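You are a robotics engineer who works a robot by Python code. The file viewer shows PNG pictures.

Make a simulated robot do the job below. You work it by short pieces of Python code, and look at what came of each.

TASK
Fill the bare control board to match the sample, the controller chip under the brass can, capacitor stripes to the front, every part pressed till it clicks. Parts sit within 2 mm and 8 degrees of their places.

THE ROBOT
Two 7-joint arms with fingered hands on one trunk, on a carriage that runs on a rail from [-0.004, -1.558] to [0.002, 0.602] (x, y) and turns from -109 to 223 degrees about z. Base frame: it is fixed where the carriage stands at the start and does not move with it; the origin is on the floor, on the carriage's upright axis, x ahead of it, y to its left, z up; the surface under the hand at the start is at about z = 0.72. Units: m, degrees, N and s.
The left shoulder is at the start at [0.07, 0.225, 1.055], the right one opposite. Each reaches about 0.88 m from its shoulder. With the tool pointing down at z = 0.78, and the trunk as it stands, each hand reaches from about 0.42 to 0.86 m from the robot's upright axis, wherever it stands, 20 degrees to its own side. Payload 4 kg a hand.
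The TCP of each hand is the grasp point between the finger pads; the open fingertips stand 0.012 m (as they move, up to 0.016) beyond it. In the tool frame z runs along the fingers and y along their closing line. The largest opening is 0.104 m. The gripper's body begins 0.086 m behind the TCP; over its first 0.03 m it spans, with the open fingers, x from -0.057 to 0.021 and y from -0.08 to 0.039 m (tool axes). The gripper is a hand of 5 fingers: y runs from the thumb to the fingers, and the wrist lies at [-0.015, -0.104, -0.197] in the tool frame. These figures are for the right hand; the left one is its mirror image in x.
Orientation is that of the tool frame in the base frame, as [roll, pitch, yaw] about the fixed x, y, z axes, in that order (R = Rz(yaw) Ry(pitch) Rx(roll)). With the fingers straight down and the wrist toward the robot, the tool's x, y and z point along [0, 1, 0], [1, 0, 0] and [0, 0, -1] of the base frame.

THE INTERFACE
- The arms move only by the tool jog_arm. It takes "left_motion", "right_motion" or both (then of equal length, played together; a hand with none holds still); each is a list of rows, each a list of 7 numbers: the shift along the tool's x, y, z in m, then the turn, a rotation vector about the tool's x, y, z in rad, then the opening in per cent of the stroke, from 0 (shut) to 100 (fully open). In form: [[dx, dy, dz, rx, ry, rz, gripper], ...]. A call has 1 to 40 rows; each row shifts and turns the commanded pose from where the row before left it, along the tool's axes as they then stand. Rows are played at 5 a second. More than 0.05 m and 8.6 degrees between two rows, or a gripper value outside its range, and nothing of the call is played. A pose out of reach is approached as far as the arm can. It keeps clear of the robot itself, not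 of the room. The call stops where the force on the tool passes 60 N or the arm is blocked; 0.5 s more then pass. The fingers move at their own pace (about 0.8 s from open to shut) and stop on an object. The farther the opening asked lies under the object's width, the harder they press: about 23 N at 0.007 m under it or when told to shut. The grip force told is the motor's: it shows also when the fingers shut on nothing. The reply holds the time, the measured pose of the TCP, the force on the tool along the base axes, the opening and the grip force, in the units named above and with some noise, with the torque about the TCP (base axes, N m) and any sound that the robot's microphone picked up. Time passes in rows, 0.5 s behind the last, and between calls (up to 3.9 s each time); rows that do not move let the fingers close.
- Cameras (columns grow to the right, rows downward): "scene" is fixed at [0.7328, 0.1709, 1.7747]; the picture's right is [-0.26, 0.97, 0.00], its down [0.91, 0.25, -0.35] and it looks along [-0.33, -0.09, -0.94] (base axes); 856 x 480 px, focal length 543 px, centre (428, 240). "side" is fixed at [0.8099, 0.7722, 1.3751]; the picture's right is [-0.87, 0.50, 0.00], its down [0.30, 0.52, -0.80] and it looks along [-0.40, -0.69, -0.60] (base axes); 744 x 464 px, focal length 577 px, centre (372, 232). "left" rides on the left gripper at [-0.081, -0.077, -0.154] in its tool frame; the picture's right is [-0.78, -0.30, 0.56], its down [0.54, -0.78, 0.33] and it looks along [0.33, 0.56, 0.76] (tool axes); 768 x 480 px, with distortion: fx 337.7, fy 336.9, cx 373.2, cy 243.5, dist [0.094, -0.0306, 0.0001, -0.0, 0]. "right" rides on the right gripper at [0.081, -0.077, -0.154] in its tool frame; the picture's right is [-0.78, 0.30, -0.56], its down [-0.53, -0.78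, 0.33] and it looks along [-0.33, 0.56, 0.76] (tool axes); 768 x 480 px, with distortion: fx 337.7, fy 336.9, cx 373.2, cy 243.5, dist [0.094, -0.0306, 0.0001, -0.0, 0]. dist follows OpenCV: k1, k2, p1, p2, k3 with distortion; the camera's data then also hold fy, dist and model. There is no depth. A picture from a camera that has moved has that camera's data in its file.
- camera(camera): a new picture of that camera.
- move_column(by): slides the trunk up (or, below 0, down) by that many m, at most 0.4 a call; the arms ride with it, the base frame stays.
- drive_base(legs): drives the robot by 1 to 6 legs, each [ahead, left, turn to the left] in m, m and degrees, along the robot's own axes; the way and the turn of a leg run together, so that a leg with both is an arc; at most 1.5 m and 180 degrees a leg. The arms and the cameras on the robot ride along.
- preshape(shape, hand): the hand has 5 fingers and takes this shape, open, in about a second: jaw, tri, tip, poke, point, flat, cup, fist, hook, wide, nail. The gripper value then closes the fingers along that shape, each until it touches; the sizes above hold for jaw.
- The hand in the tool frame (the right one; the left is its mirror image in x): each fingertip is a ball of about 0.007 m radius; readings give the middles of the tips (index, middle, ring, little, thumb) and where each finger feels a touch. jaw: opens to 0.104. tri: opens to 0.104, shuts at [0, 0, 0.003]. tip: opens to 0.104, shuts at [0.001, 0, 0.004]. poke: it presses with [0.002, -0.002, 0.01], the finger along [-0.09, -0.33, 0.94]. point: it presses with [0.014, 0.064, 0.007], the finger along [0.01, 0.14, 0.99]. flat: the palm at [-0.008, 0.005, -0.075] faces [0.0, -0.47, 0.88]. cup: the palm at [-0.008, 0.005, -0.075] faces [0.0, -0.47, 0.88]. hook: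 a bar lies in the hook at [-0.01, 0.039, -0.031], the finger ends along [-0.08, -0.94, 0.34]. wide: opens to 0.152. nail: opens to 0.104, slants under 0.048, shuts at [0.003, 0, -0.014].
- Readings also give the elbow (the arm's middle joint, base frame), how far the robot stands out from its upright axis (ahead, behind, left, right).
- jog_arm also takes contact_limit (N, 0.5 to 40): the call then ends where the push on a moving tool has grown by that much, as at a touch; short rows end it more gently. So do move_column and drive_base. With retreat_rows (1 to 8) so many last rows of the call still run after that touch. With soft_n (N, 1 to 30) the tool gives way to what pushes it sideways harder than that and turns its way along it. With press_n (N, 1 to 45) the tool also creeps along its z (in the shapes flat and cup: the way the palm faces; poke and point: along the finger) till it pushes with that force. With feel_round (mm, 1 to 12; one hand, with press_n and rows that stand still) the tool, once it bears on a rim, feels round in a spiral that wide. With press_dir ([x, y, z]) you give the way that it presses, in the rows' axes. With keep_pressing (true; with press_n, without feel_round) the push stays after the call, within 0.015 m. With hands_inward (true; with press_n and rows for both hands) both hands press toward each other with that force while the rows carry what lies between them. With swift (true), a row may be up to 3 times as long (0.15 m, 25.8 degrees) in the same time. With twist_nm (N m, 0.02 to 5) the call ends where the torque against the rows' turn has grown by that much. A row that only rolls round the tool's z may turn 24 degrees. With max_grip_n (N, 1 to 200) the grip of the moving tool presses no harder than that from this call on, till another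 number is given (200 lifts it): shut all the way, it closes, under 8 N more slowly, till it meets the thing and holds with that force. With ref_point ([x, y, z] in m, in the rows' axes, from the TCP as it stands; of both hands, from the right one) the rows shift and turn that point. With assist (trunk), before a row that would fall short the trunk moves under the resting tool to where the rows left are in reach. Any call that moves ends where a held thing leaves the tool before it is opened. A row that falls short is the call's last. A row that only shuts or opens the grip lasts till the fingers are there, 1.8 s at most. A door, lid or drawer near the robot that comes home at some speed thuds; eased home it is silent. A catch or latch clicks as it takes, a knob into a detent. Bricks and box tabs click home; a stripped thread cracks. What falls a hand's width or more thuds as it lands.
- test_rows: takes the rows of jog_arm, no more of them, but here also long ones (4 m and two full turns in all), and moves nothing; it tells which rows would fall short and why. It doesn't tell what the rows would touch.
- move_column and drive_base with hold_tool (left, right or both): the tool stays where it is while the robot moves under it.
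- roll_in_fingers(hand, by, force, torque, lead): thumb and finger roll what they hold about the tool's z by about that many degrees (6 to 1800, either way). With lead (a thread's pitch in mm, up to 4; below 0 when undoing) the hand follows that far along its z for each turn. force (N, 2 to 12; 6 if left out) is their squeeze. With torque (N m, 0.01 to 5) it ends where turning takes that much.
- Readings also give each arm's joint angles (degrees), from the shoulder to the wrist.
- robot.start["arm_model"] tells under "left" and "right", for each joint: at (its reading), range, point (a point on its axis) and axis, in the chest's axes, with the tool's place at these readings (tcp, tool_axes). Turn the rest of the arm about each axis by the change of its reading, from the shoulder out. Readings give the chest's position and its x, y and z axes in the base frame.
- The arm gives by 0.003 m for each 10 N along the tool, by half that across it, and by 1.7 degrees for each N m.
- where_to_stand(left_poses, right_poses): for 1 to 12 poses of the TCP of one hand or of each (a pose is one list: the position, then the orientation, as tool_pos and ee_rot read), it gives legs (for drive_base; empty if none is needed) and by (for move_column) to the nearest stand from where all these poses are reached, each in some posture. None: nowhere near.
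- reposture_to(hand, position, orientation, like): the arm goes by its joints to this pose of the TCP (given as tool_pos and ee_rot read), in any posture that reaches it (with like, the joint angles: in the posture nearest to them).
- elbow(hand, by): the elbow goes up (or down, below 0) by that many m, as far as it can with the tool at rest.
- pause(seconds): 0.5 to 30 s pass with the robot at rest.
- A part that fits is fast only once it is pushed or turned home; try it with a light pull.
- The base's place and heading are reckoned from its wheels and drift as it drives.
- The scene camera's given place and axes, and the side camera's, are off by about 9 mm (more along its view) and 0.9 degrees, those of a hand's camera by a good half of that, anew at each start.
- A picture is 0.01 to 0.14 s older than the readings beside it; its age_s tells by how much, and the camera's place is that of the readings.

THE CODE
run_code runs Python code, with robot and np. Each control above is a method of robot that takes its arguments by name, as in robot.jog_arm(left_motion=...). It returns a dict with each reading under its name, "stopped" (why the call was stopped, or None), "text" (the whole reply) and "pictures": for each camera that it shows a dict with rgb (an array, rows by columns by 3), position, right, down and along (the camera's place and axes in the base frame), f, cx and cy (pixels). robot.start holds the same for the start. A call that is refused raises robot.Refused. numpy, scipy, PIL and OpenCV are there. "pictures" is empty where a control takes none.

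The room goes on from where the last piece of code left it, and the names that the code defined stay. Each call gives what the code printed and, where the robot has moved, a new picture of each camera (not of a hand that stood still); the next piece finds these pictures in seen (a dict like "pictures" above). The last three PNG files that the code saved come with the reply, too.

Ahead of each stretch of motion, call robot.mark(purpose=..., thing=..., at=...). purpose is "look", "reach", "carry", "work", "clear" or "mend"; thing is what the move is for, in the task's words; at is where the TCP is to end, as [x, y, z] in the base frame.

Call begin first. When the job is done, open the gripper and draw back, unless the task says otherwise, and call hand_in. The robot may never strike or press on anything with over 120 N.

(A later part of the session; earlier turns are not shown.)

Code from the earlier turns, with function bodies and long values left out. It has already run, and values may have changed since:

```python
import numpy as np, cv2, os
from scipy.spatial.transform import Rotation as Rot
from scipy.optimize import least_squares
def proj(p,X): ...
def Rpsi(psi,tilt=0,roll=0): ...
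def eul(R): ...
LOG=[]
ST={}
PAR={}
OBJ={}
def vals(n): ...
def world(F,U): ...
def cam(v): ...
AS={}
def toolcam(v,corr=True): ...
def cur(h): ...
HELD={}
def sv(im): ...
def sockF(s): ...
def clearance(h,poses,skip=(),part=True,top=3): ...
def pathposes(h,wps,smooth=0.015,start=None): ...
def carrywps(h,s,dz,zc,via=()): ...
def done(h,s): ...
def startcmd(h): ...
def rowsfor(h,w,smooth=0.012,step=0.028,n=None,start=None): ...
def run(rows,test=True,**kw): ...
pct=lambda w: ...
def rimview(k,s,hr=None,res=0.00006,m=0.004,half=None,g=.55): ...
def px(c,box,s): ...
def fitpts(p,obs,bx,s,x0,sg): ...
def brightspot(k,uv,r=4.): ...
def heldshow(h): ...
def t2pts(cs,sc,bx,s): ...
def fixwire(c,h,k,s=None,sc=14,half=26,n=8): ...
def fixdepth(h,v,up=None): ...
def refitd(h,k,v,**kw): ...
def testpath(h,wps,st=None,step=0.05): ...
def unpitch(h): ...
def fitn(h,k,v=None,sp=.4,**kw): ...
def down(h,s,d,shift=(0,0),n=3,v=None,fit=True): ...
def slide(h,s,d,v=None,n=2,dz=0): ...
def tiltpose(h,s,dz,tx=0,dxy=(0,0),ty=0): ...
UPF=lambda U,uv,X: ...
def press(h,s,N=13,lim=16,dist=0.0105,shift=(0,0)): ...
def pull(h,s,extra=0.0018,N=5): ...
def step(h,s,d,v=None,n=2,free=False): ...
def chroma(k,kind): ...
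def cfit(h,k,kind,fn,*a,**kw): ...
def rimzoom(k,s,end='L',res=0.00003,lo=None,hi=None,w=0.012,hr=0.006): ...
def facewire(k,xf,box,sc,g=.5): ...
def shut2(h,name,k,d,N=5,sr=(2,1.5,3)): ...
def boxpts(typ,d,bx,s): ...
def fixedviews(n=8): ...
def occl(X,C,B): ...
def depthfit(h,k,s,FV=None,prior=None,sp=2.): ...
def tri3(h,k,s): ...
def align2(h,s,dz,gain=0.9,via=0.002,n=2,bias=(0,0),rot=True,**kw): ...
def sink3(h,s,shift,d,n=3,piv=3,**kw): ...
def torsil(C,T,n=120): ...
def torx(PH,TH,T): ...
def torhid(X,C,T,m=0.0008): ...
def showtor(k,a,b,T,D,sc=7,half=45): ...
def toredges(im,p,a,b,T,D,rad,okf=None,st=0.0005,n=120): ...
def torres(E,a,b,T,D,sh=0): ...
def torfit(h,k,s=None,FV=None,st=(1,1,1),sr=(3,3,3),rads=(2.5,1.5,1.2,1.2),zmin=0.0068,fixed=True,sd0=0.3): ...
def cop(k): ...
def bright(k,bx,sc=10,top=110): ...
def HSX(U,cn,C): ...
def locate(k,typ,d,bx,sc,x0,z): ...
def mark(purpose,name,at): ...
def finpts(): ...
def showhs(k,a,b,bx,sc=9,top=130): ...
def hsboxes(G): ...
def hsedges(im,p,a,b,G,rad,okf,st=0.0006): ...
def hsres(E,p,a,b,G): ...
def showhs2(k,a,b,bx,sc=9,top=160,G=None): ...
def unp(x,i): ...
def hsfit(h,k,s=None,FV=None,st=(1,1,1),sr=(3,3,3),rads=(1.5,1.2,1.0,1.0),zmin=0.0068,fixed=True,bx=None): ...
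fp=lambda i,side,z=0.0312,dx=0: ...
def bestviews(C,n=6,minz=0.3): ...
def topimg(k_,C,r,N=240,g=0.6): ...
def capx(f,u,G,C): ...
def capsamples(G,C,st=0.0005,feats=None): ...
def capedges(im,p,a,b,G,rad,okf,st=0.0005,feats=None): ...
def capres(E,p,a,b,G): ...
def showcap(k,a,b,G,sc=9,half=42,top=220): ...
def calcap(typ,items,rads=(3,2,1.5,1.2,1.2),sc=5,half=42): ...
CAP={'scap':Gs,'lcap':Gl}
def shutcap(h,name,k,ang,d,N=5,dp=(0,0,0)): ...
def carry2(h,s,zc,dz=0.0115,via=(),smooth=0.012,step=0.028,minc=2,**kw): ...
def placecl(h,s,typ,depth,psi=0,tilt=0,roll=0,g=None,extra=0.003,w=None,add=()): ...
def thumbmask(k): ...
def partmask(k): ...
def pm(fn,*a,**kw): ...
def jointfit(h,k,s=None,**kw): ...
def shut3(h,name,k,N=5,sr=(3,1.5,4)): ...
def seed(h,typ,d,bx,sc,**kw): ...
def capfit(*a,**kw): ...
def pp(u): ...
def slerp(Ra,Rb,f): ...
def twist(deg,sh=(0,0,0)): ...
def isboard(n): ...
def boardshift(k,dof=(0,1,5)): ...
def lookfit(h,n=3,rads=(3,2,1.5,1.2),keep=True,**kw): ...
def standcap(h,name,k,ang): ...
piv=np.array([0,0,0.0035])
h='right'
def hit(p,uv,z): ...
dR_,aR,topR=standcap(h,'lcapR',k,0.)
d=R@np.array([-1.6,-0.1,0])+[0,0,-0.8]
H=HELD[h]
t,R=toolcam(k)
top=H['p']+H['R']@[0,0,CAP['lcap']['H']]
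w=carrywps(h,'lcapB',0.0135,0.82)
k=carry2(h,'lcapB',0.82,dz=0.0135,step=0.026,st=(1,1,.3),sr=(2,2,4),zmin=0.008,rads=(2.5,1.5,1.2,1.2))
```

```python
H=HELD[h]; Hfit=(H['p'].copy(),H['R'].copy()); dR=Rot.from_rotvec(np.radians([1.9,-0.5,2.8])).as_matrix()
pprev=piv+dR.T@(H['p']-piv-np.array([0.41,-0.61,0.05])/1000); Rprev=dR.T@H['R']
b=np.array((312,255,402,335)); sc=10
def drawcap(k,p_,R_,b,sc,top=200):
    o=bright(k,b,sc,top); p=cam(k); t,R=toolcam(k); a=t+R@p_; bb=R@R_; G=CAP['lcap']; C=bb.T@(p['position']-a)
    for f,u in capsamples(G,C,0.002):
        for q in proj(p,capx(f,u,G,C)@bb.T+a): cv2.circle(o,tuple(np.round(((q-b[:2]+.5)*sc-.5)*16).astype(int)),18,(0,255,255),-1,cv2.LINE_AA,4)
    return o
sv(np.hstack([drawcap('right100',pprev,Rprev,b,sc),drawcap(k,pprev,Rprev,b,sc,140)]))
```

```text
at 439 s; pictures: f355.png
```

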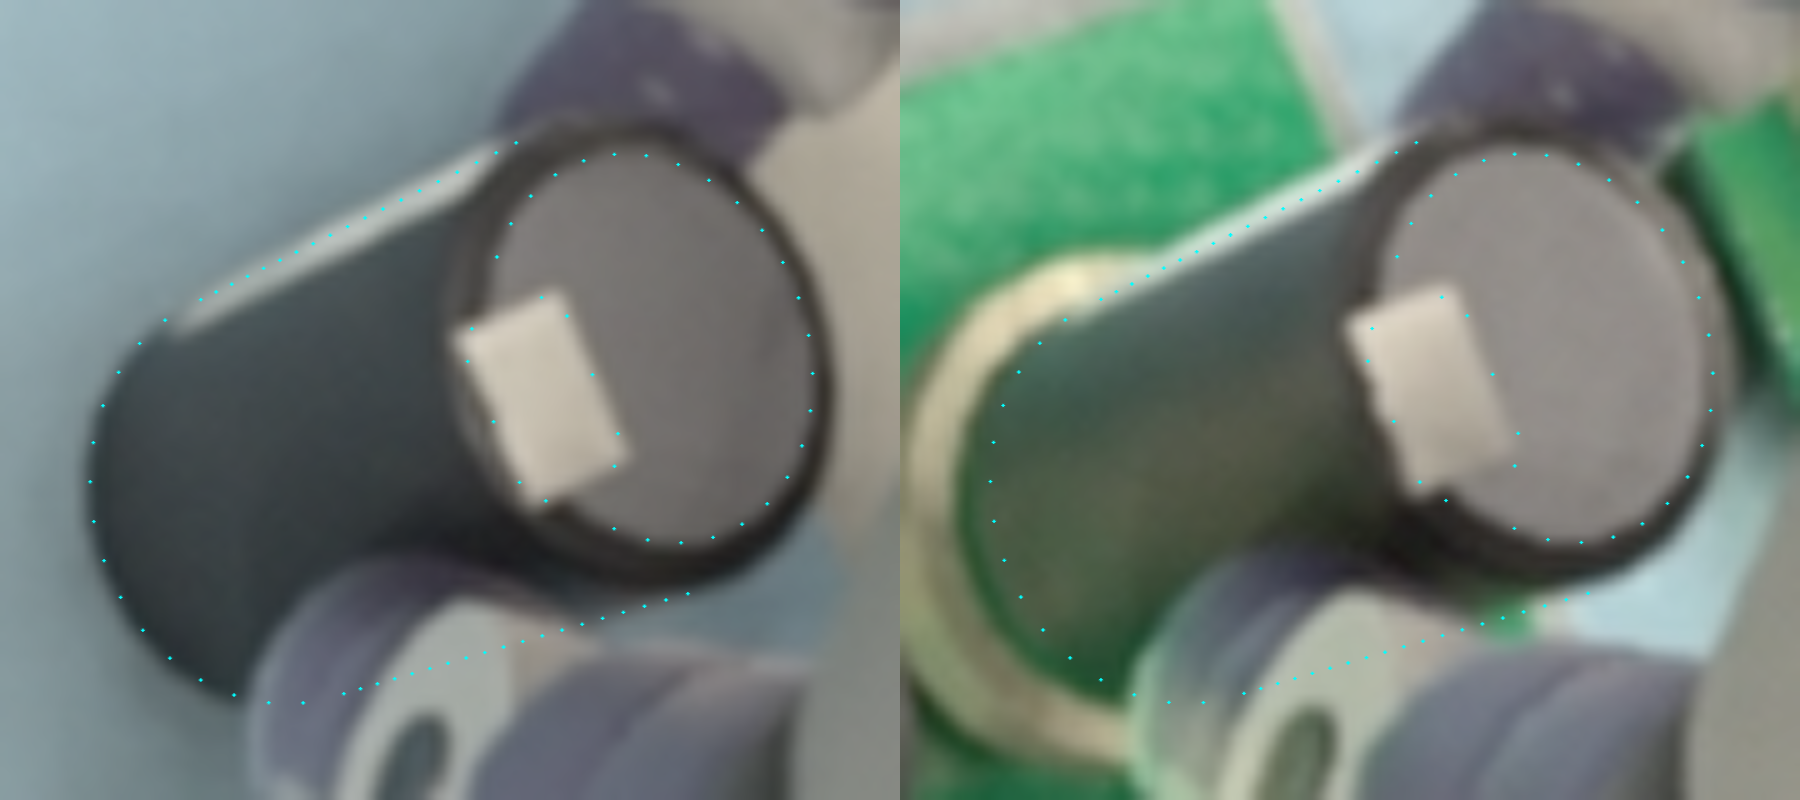

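```python
capsamples0=globals().get('capsamples0',capsamples)
def capsamples(G,C,st=0.0005,feats=None):
    out=[]
    for f,u in capsamples0(G,C,st,feats):
        if f in('s+','s-'):
            X=capx(f,u[:1],G,C)[0]
            if abs(np.arctan2(X[1],X[0])-np.pi/2)<G['al']+0.1: continue
        out.append((f,u))
    return out
H['p'],H['R']=pprev+[0.0004,0,0],Rprev
jointfit(h,k,'lcapB',st=(.6,.6,.15),sr=(.7,.7,4),zmin=0.008,rads=(1.5,1.2,1.2)); sv(tri3(h,k,'lcapB')); boardshift(k)
```

```text
capfit d [ 0.3  -0.28 -0.09] [0.3 0.2 2.5] dR 0.04 sd [0.08 0.09 0.12] [0.3 0.3 0.7] {'h': 204, 'scene': 0, 'side': 113} med 0.22
held lcapR bottom [ 1.24 -0.83 29.27] turned since grasp (part axes) [-0.1  0.5 -2.1]
>> lcapB: bottom - socket (mm) [-2.61  0.4  13.19] rot [-0.1  0.6 -2.3]
right101 board shift mm [-0.13 -0.02  0.  ] deg [0.   0.   0.01] med 0.28 499 193
at 439 s; pictures: f356.png, f357.png
```

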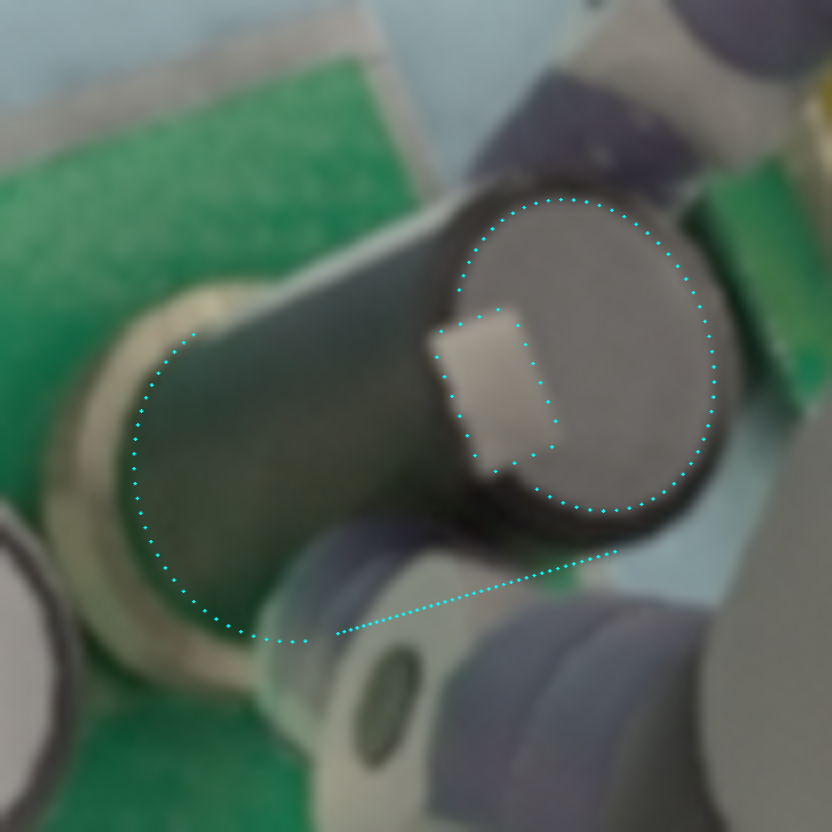

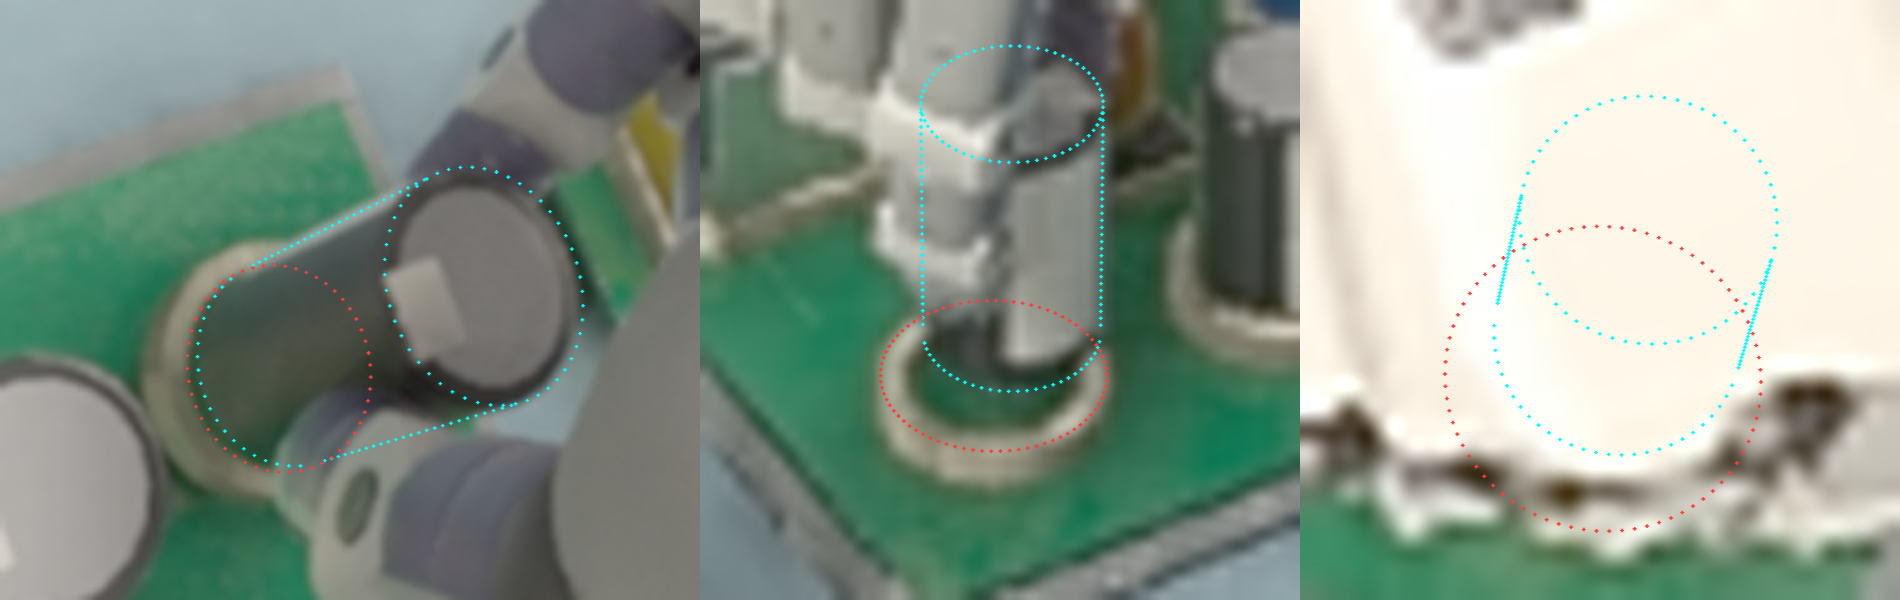

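```python
k=align2(h,'lcapB',0.0076,st=(.3,.3,.1),sr=(.4,.4,2),zmin=0.0095,gain=1,rads=(1.5,1.2,1.2))
```

```text
t 439.4 | right pos [0.4337, 0.1648, 0.7781] rot [179.3, 0.3, 131.4] F [0.04, 0.31, -0.73] w 0.0204 gf 8.1 tips [0.0004, 0.0161, 0.0043] [0.0017, -0.0185, 0.0033] touch [[0.0002, 0.0126, 0.0037], None, None, None, [0.0004, -0.0129, 0.0029]] || right joints allow a turn about the tool's z of: [70.0, -40.0]
right102 tcp [434.3 165.7 777.6] eul [179.35   0.21 131.66] | corr [-0.2  0.5 -0. ] reading-true [-0.6 -0.9  0.5] n 746 med 0.37
capfit d [-0.06  0.05 -0.01] [-0.  -0.2 -0.1] dR -0.23 sd [0.09 0.1  0.09] [0.3 0.3 0.6] {'h': 157, 'scene': 0, 'side': 77} med 0.17
held lcapR bottom [ 1.08 -0.78 29.26] turned since grasp (part axes) [-0.2  0.3 -2. ]
>> lcapB: bottom - socket (mm) [ 1.15 -0.06  7.66] rot [-0.1 -0.4  0. ]
at 439 s; pictures: scene, right, side, f358.png, f359.png
```

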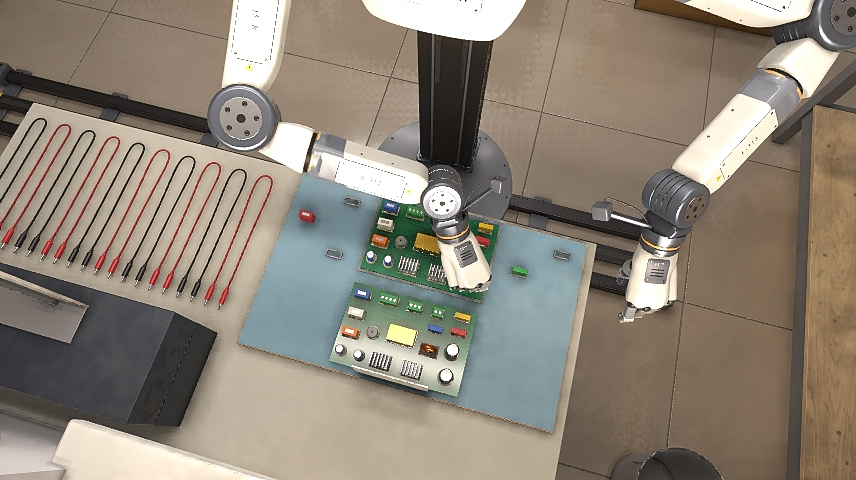

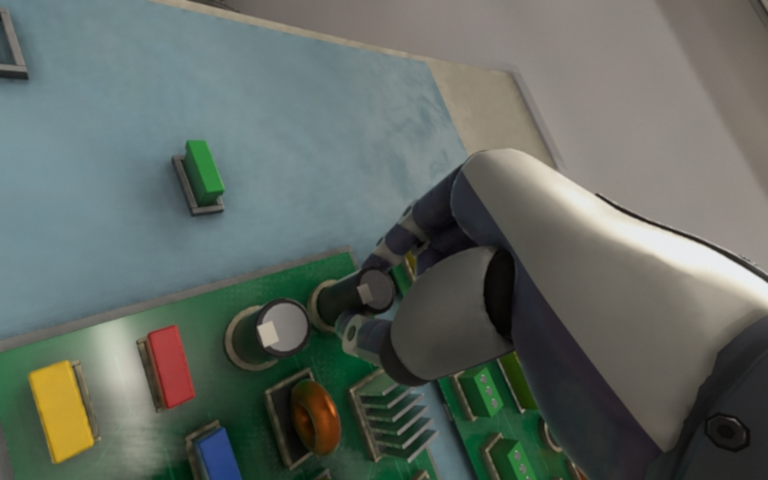

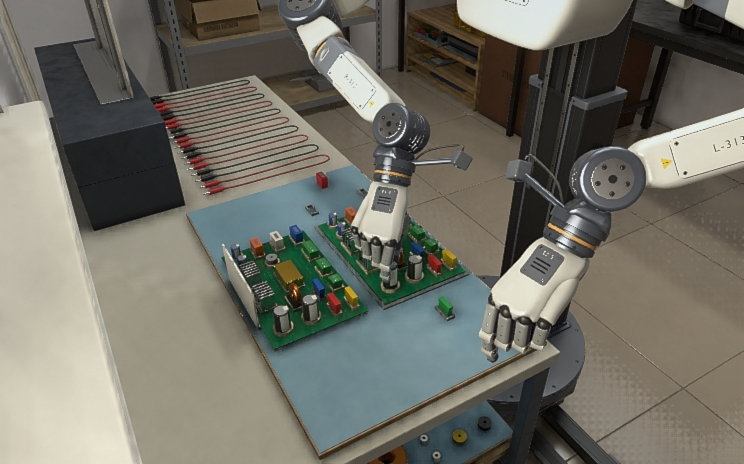

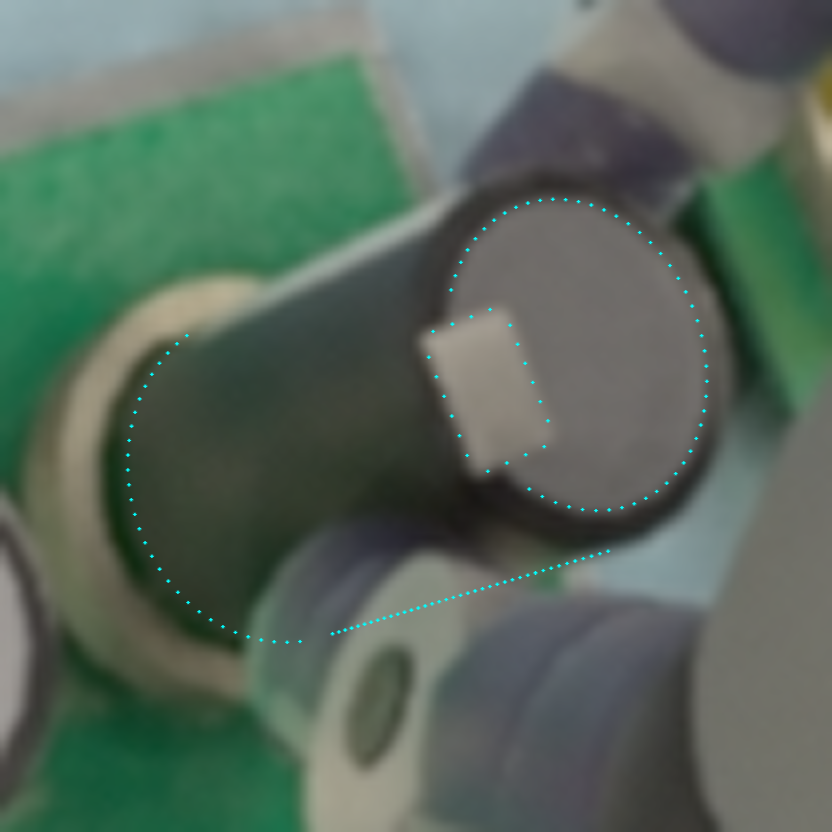

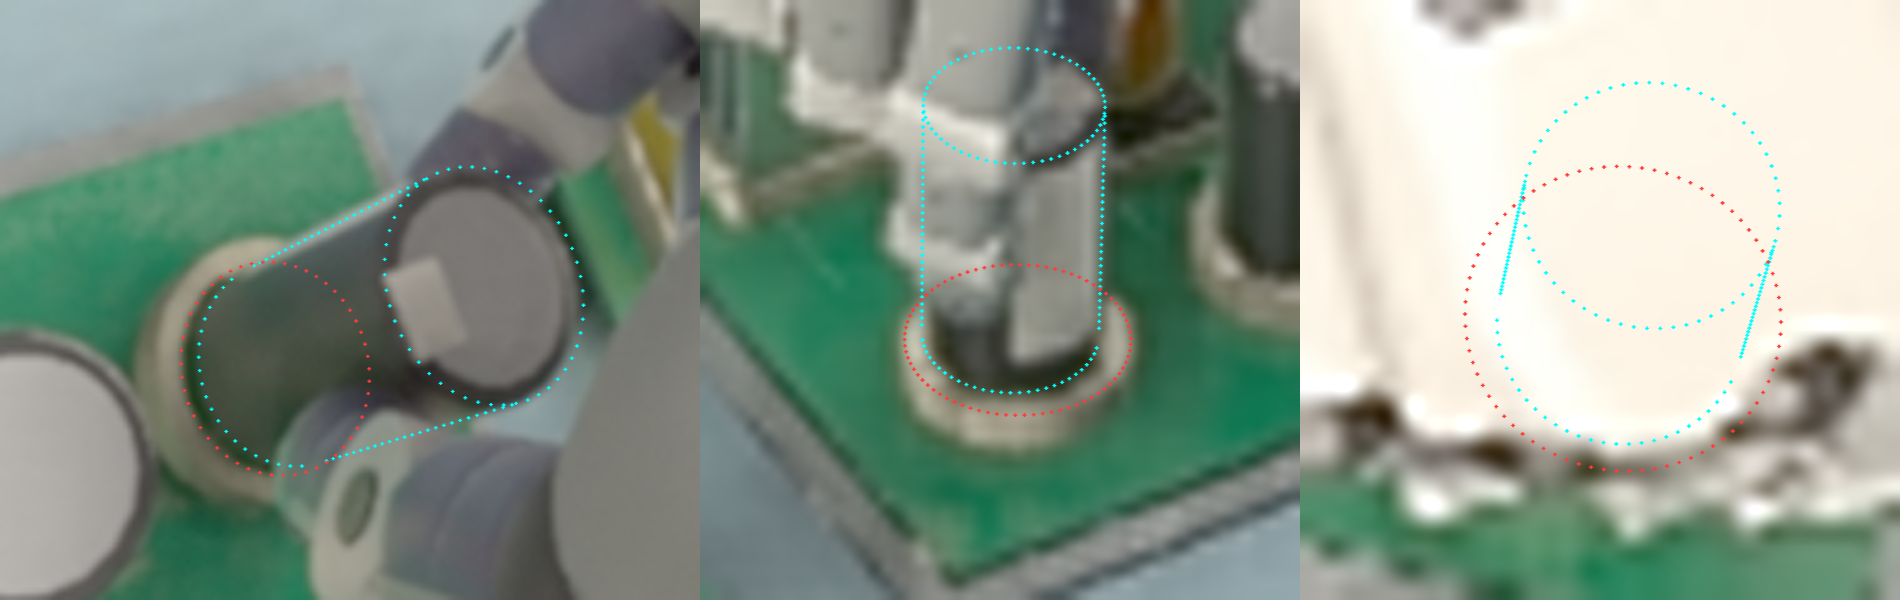

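```python
k=sink3(h,'lcapB',(-0.95,0.05),4.1,st=(.3,.3,.1),sr=(.4,.4,2),zmin=0.0095,rads=(1.5,1.2,1.2))
```

```text
t 440.9 | right pos [0.4326, 0.1644, 0.7746] rot [179.3, 0.3, 131.4] F [0.31, -0.14, -0.11] w 0.0203 gf 8.0 tips [-0.0002, 0.0153, 0.0039] [0.0017, -0.0185, 0.0033] touch [[0.0005, 0.0123, 0.0039], None, None, None, [0.0011, -0.012, 0.003]] || right joints allow a turn about the tool's z of: [60.0, -40.0]
right103 tcp [433.3 165.5 774. ] eul [1.7933e+02 1.5000e-01 1.3160e+02] | corr [ 0.2  1.2 -0.1] reading-true [-0.7 -1.1  0.6] n 723 med 0.37
capfit d [-0.48 -0.15 -0.04] [0.  0.2 0.3] dR -0.01 sd [0.09 0.11 0.09] [0.3 0.3 0.7] {'h': 154, 'scene': 0, 'side': 56} med 0.13
held lcapR bottom [ 0.72 -0.94 29.22] turned since grasp (part axes) [-0.   0.5 -2.3]
>> lcapB: bottom - socket (mm) [ 0.28 -0.58  4.02] rot [ 0.1 -0.2 -0.4]
at 441 s; pictures: scene, right, side, f360.png, f361.png
```

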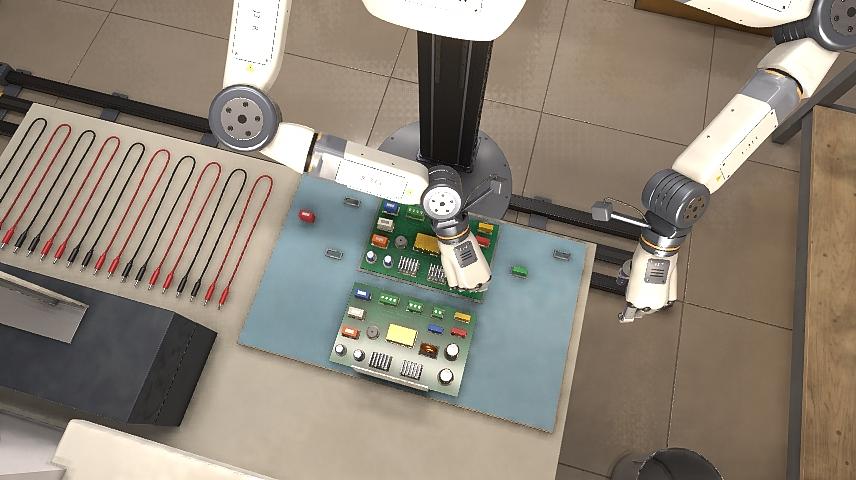

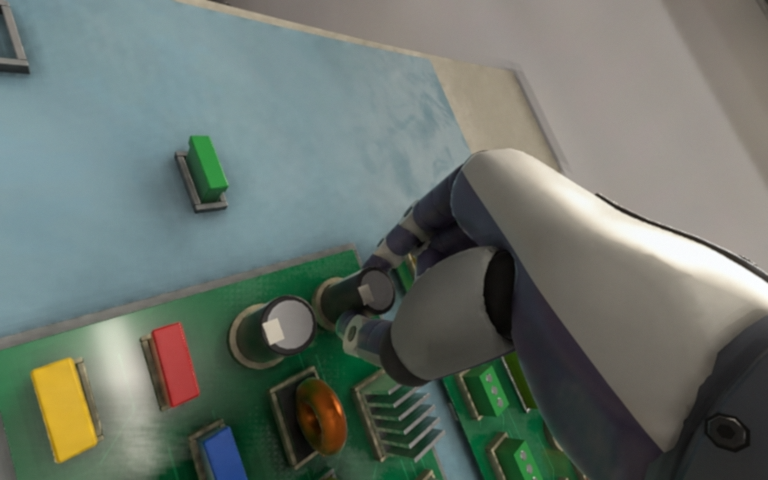

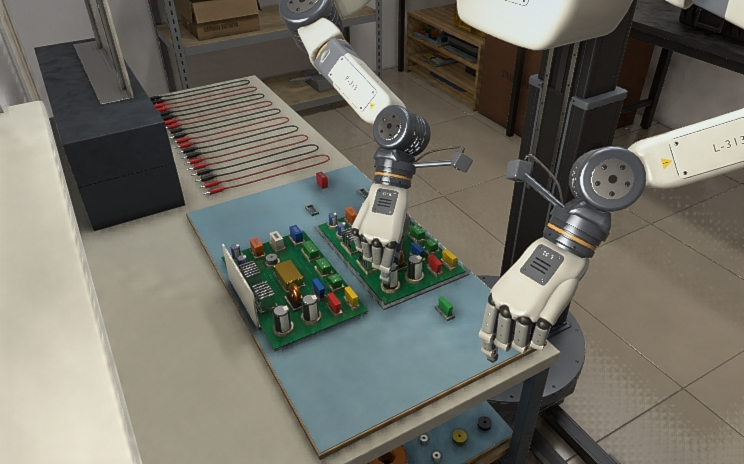

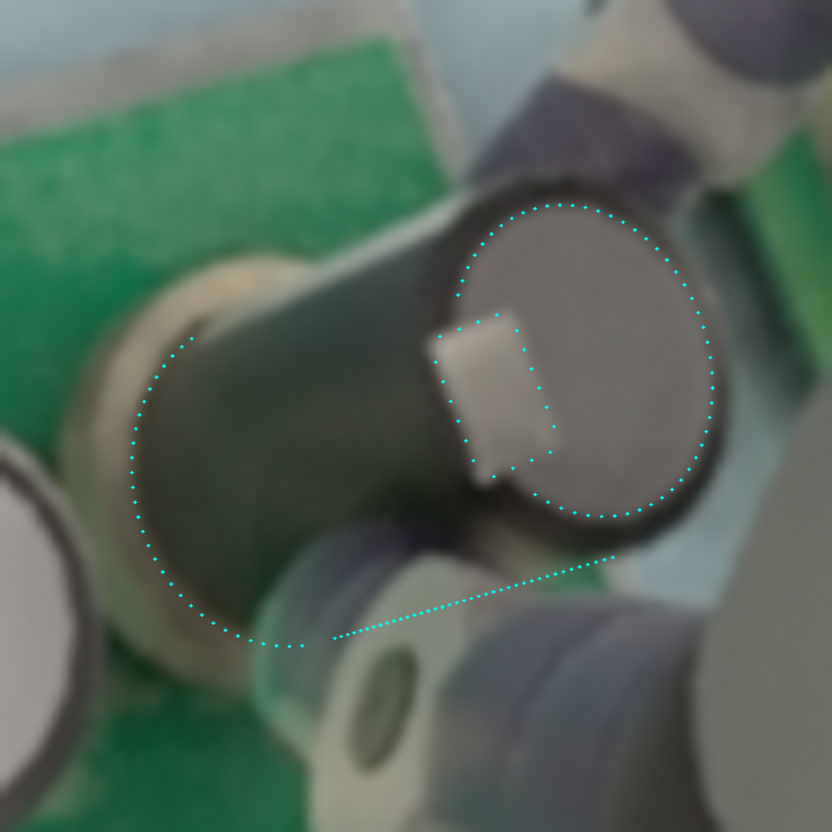

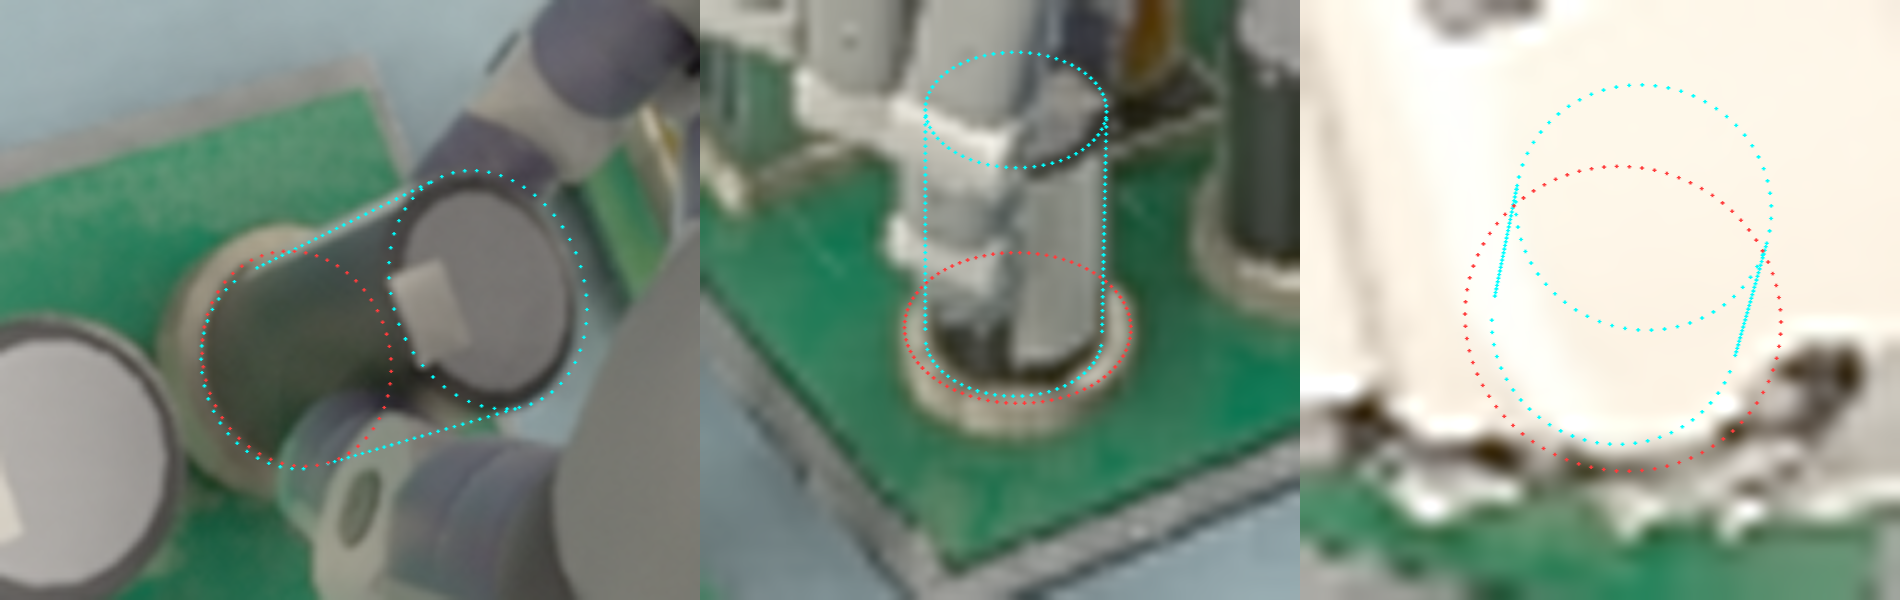

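```python
r=press(h,'lcapB',N=11,dist=0.0095,lim=14,shift=(0,0.25)); print(r['stopped'])
```

```text
t 442.9 | right pos [0.4321, 0.1657, 0.7702] rot [179.1, 0.2, 131.7] F [-0.7, -0.2, 9.9] w 0.0197 gf 11.4 tips [-0.0002, 0.0153, 0.0039] [-0.0008, -0.0182, 0.0023] touch [[-0.0003, 0.0121, 0.0033], None, None, None, [0.0009, -0.0129, 0.0029]] || right joints allow a turn about the tool's z of: [60.0, -40.0] || heard: snap
None
at 443 s; pictures: scene, right, side
```

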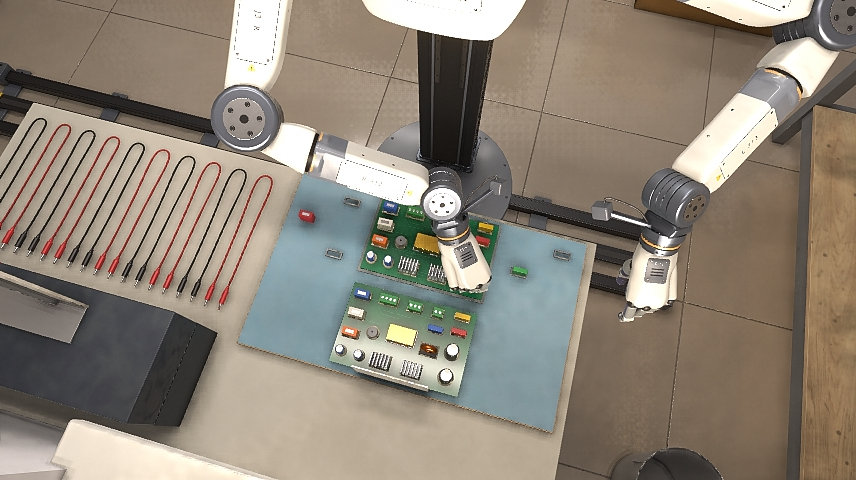

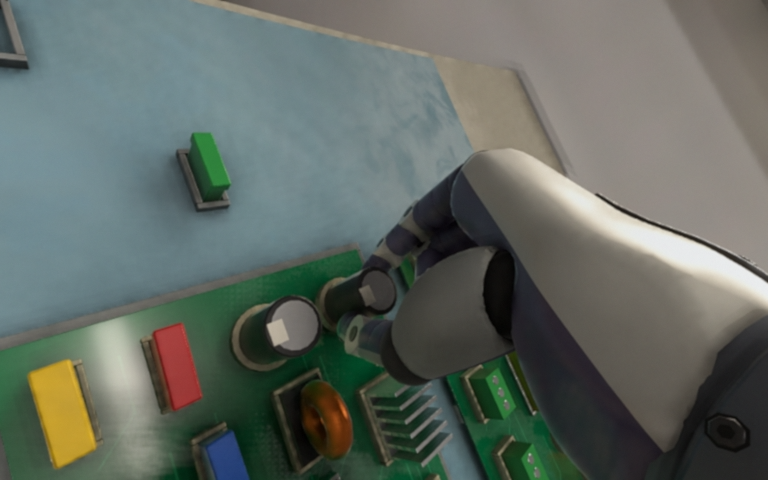

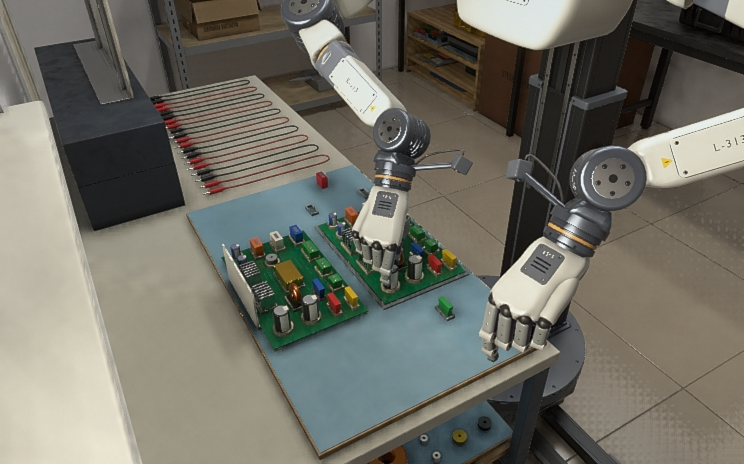

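```python
r=pull(h,'lcapB',extra=0.0017,N=8)
k=lookfit(h,keep=False); H=HELD[h]; t,R=toolcam(k); H['p']=R.T@(sockF('lcapB')[:3]-t); H['R']=R.T@np.eye(3)
jointfit(h,k,'lcapB',st=(.4,.4,.7),sr=(1,1,8),zmin=0.009,rads=(2.5,1.5,1.2,1.2))
print([(l['t'],[x for x in l['text'].split('\n') if 'heard' in x]) for i,l in enumerate(LOG) if 'heard' in l.get('text','')])
```

```text
t 444.2 | right pos [0.4325, 0.1655, 0.7716] rot [179.4, 0.2, 131.5] F [0.66, 1.79, -1.31] w 0.0197 gf 7.7 tips [-0.0002, 0.0153, 0.0039] [-0.0008, -0.0182, 0.0023] touch [[0.0007, 0.0122, 0.0043], None, None, None, [0.001, -0.0123, 0.0031]] || right joints allow a turn about the tool's z of: [60.0, -40.0]
right104 tcp [433.6 166.2 770.8] eul [1.7941e+02 1.6000e-01 1.3169e+02] | corr [ 0.3 -0.1  0.2] reading-true [-1.1 -0.7  0.8] n 715 med 0.37
capfit d [-0.07  0.16 -0.68] [ 0.  -0.1 -2. ] dR -0.12 sd [0.15 0.21 0.27] [0.6 0.5 0.7] {'h': 150, 'scene': 0, 'side': 52} med 0.18
held lcapR bottom [ 0.9  -1.26 29.42] turned since grasp (part axes) [-0.2  0.6  0.1]
>> lcapB: bottom - socket (mm) [ 0.18 -0.05  0.68] rot [-0.1 -0.   2.1]
[(52.5, ['heard: snap']), (82.2, ['heard: snap']), (105.4, ['heard: snap']), (128.5, ['heard: snap']), (150.4, ['heard: snap']), (169.7, ['heard: snap']), (195.3, ['heard: snap']), (197.4, ['heard: pop']), (204.6, ['heard: snap']), (227.0, ['heard: snap']), (247.2, ['heard: snap']), (264.1, ['heard: snap']), (291.0, ['heard: snap']), (307.3, ['heard: snap']), (326.2, ['heard: snap']), (344.6, ['heard: snap']), (361.1, ['heard: snap']), (378.6, ['heard: snap']), (398.3, ['heard: snap']), (424.9, ['heard: snap']), (442.9, ['heard: snap'])]
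at 444 s; pictures: scene, side, f362.png
```

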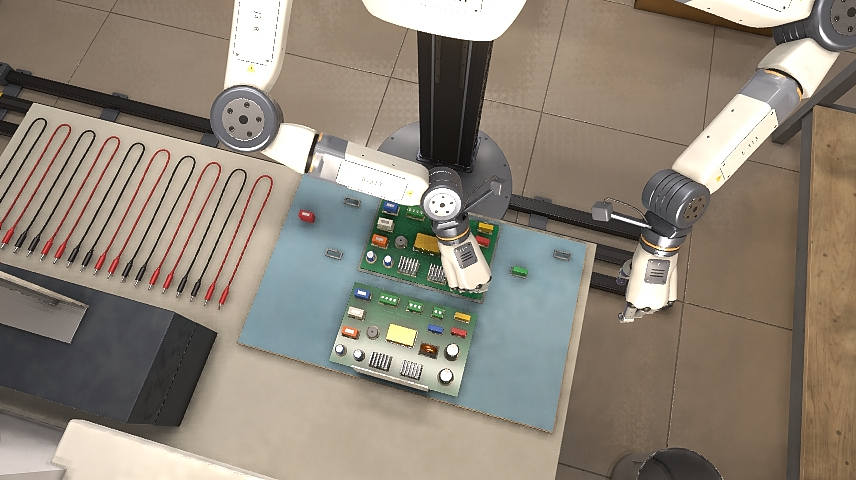

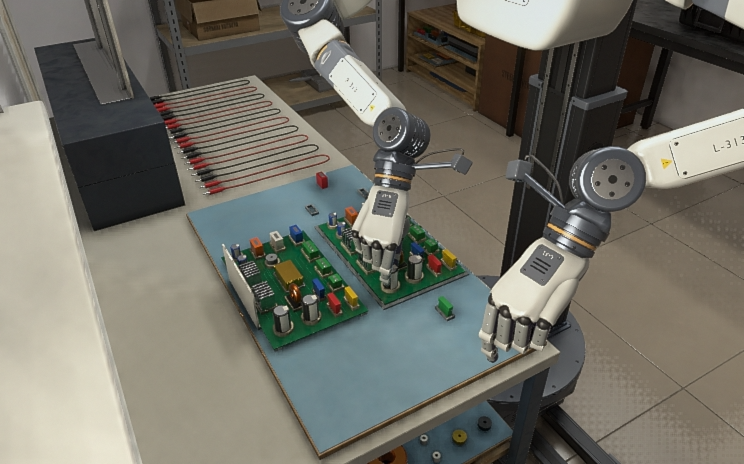

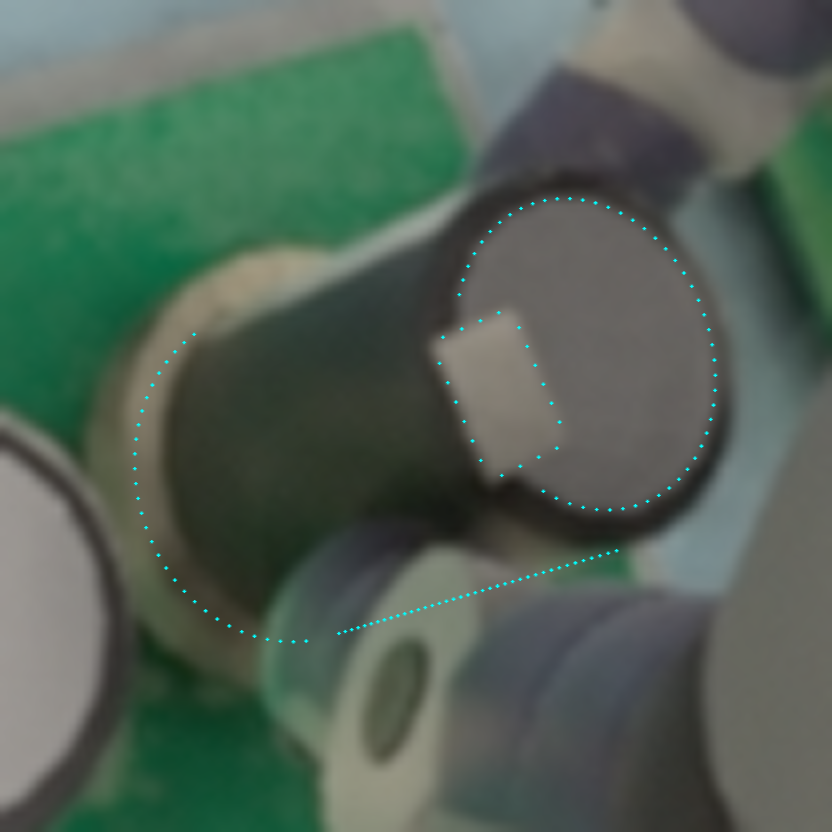

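```python
done(h,'lcapB'); mark('clear','lcapR',cur(h)[0]); r=run({h:[[0,0,0,0,0,0,pct(0.023)],[0,0,0,0,0,0,pct(0.0315)],[0,0,0,0,0,0,pct(0.0315)]]},test=False)
st=startcmd(h); t,R0=st
w=[(t+[0,0,0.04],R0,None),(np.array([0.44,0.06,0.85]),Rpsi(32),pct(0.05)),(np.array([0.46,-0.17,0.87]),Rpsi(10),pct(0.08))]
ps=pathposes(h,w,0.012,st); c=clearance(h,ps[1:],skip=['B_lcapB']); c2=clearance(h,[p_ for p_ in ps if p_[0][2]>0.795])
print(r.get('right_touch'),r['right_ft_force'])
if c>2 and c2>2 and not r.get('right_touch') and np.linalg.norm(r['right_ft_force'])<2.2:
    mark('clear','lcapR',w[-1][0]); r=run({h:rowsfor(h,w,0.012,start=st)})
```

```text
t 445.7 | right pos [0.4335, 0.165, 0.7712] rot [179.3, 0.2, 131.5] F [-0.06, -0.04, -0.34] w 0.0306 gf 0.2 tips [0.0, 0.0229, 0.0039] [0.0001, -0.0244, 0.0024] touch None || right joints allow a turn about the tool's z of: [60.0, -40.0]
clearance right [(12.9, 'B_tor.ring', (0, 7)), (15.7, 'B_lcapA', (0, 7)), (24.7, 'B_hs1', (0, 6))]
clearance right [(12.1, 'B_lcapB', (0, 6)), (20.7, 'B_tor.ring', (0, 6)), (22.0, 'B_lcapA', (0, 6))]
None [0.3, 0.3, 0.3]
t 448.9 | right pos [0.4587, -0.1723, 0.8698] rot [179.9, -0.4, 100.4] F [0.1, -0.6, 0.1] w 0.0825 gf 0.1 tips [-0.0005, 0.0477, 0.0041] [0.0003, -0.048, 0.0034] touch None || right joints allow a turn about the tool's z of: [100.0, -40.0]
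at 449 s; pictures: scene, right, side
```

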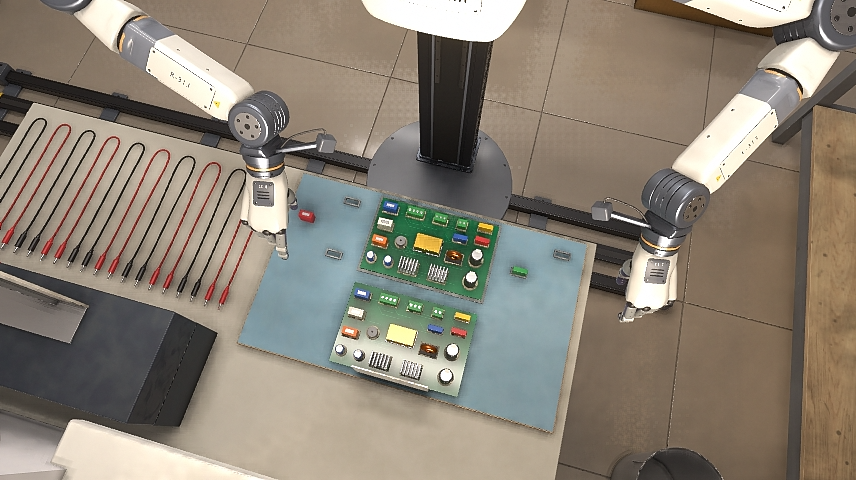

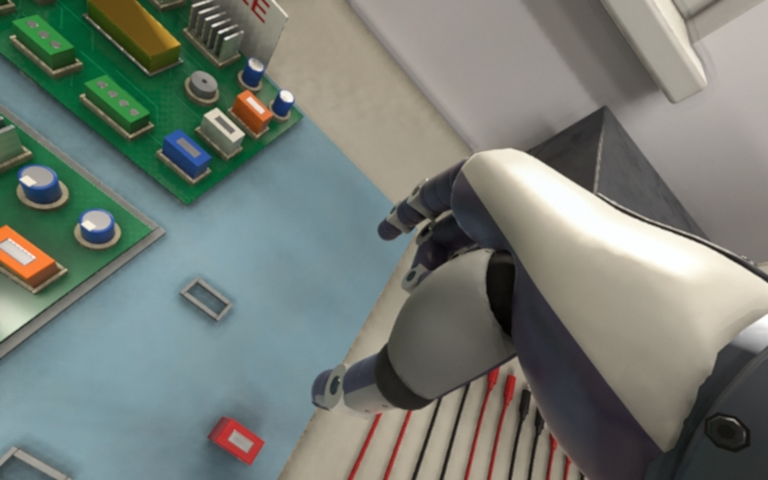

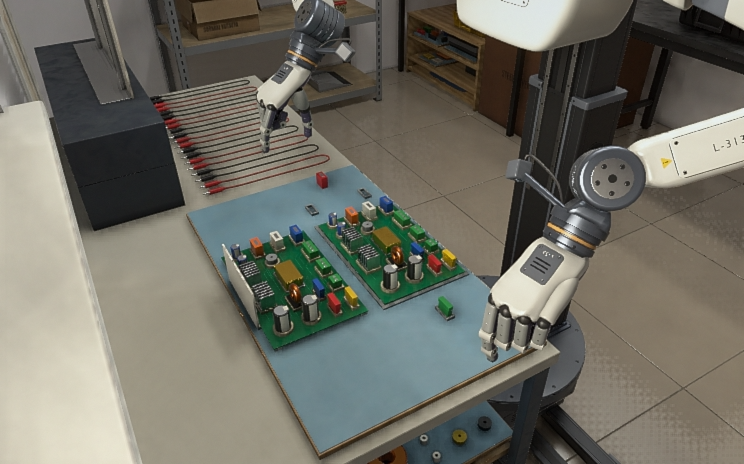

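```python
k=lookfit(h,keep=False)
FV=fixedviews()
g,p=FV['scene']; sv(cv2.resize(np.clip(g['f32'][185:400,320:510],0,255),None,fx=5,fy=5,interpolation=cv2.INTER_CUBIC))
g,p=FV['side']; sv(cv2.resize(np.clip(255*(g['f32'][190:355,212:480]/255)**.8,0,255),None,fx=6,fy=6,interpolation=cv2.INTER_CUBIC))
vs=[v for v in ['left83','left84','left88','left89','left90','left91','right101','right102','right103','right104',k] if v in AS and v!='left83']
names=[n[2:] for n in OBJ if n.startswith('B_') and '.' not in n and n!='B_chip']
def partoff(pref,s,views):
    D=[]
    for v in views:
        for a in AS[v]:
            if a['n'].split('.')[0]==pref+s:
                X=world(vals(a['n']),a['U']); D.append((cam(v),X,a['q'],a['nr']))
    if not D: return None
    n=sum(len(d[1]) for d in D)
    f=lambda x:np.r_[np.concatenate([((proj(p,X+x/1000)-Q)*N).sum(1) for p,X,Q,N in D])/0.6/np.sqrt(max(1,len(D)/2)),x[:2]/0.3,x[2]/2]
    o=least_squares(f,np.zeros(3),loss='soft_l1'); return o.x,n
for s in names:
    b=partoff('B_',s,vs); a=partoff('S_',s,vs+['left74','left75','left76'][:0])
    bz=PAR.get(f'b_{s}.z',0)*1000
    print(f'{s:7s}','board',None if b is None else (np.round(b[0]+[0,0,bz],2),b[1]),'| sample',None if a is None else (np.round(a[0],2),a[1]))
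```

```text
right105 tcp [ 460.4 -171.2  869.7] eul [179.94  -0.28 100.31] | corr [ 0.5 -0.8  0.2] reading-true [-1.7 -1.1  0.1] n 870 med 0.32
lcapB   board None | sample (array([ 0.14,  0.03, -0.49]), 184)
lcapA   board (array([ 0.25, -0.11, -0.07]), 342) | sample (array([-0.02,  0.07, -0.13]), 44)
hs1     board (array([-0.11, -0.03,  0.77]), 587) | sample (array([-0.09, -0.  ,  0.18]), 184)
hs2     board (array([ 0.03, -0.06,  0.64]), 421) | sample (array([-0.2 , -0.11,  0.15]), 229)
sc1     board (array([ 0.06, -0.01,  0.37]), 266) | sample (array([ 0.  , -0.04, -0.11]), 161)
sc2     board (array([-0.  ,  0.01,  0.33]), 125) | sample (array([-0.01,  0.  , -0.12]), 33)
tor     board None | sample None
orange  board (array([0.1 , 0.05, 0.65]), 203) | sample (array([-0.09, -0.02,  0.06]), 142)
white   board (array([ 0.14, -0.21,  0.2 ]), 146) | sample (array([-0.03, -0.01,  0.09]), 183)
bluer   board (array([-0.06, -0.02,  0.62]), 67) | sample (array([-0.09, -0.01,  0.27]), 228)
yellow  board (array([-0.  ,  0.03,  0.72]), 411) | sample None
red     board (array([-0.06,  0.02,  0.87]), 442) | sample None
bluef   board (array([-0.1 , -0.07,  0.88]), 335) | sample (array([0.04, 0.02, 0.1 ]), 150)
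t2      board (array([-0.33,  0.15,  2.05]), 240) | sample (array([ 0.02, -0.01,  0.05]), 179)
t3      board (array([ 0.34, -0.47, -0.71]), 304) | sample (array([-0.03, -0.05,  0.06]), 463)
t4      board (array([-0.03, -0.11,  0.43]), 294) | sample (array([-0.07, -0.02,  0.14]), 445)
buz     board (array([ 0.1 , -0.09,  0.34]), 241) | sample (array([-0.02,  0.01, -0.06]), 186)
can     board (array([-0.14,  0.03,  0.67]), 602) | sample (array([ 0.03,  0.07, -0.  ]), 420)
at 449 s; pictures: f363.png, f364.png
```

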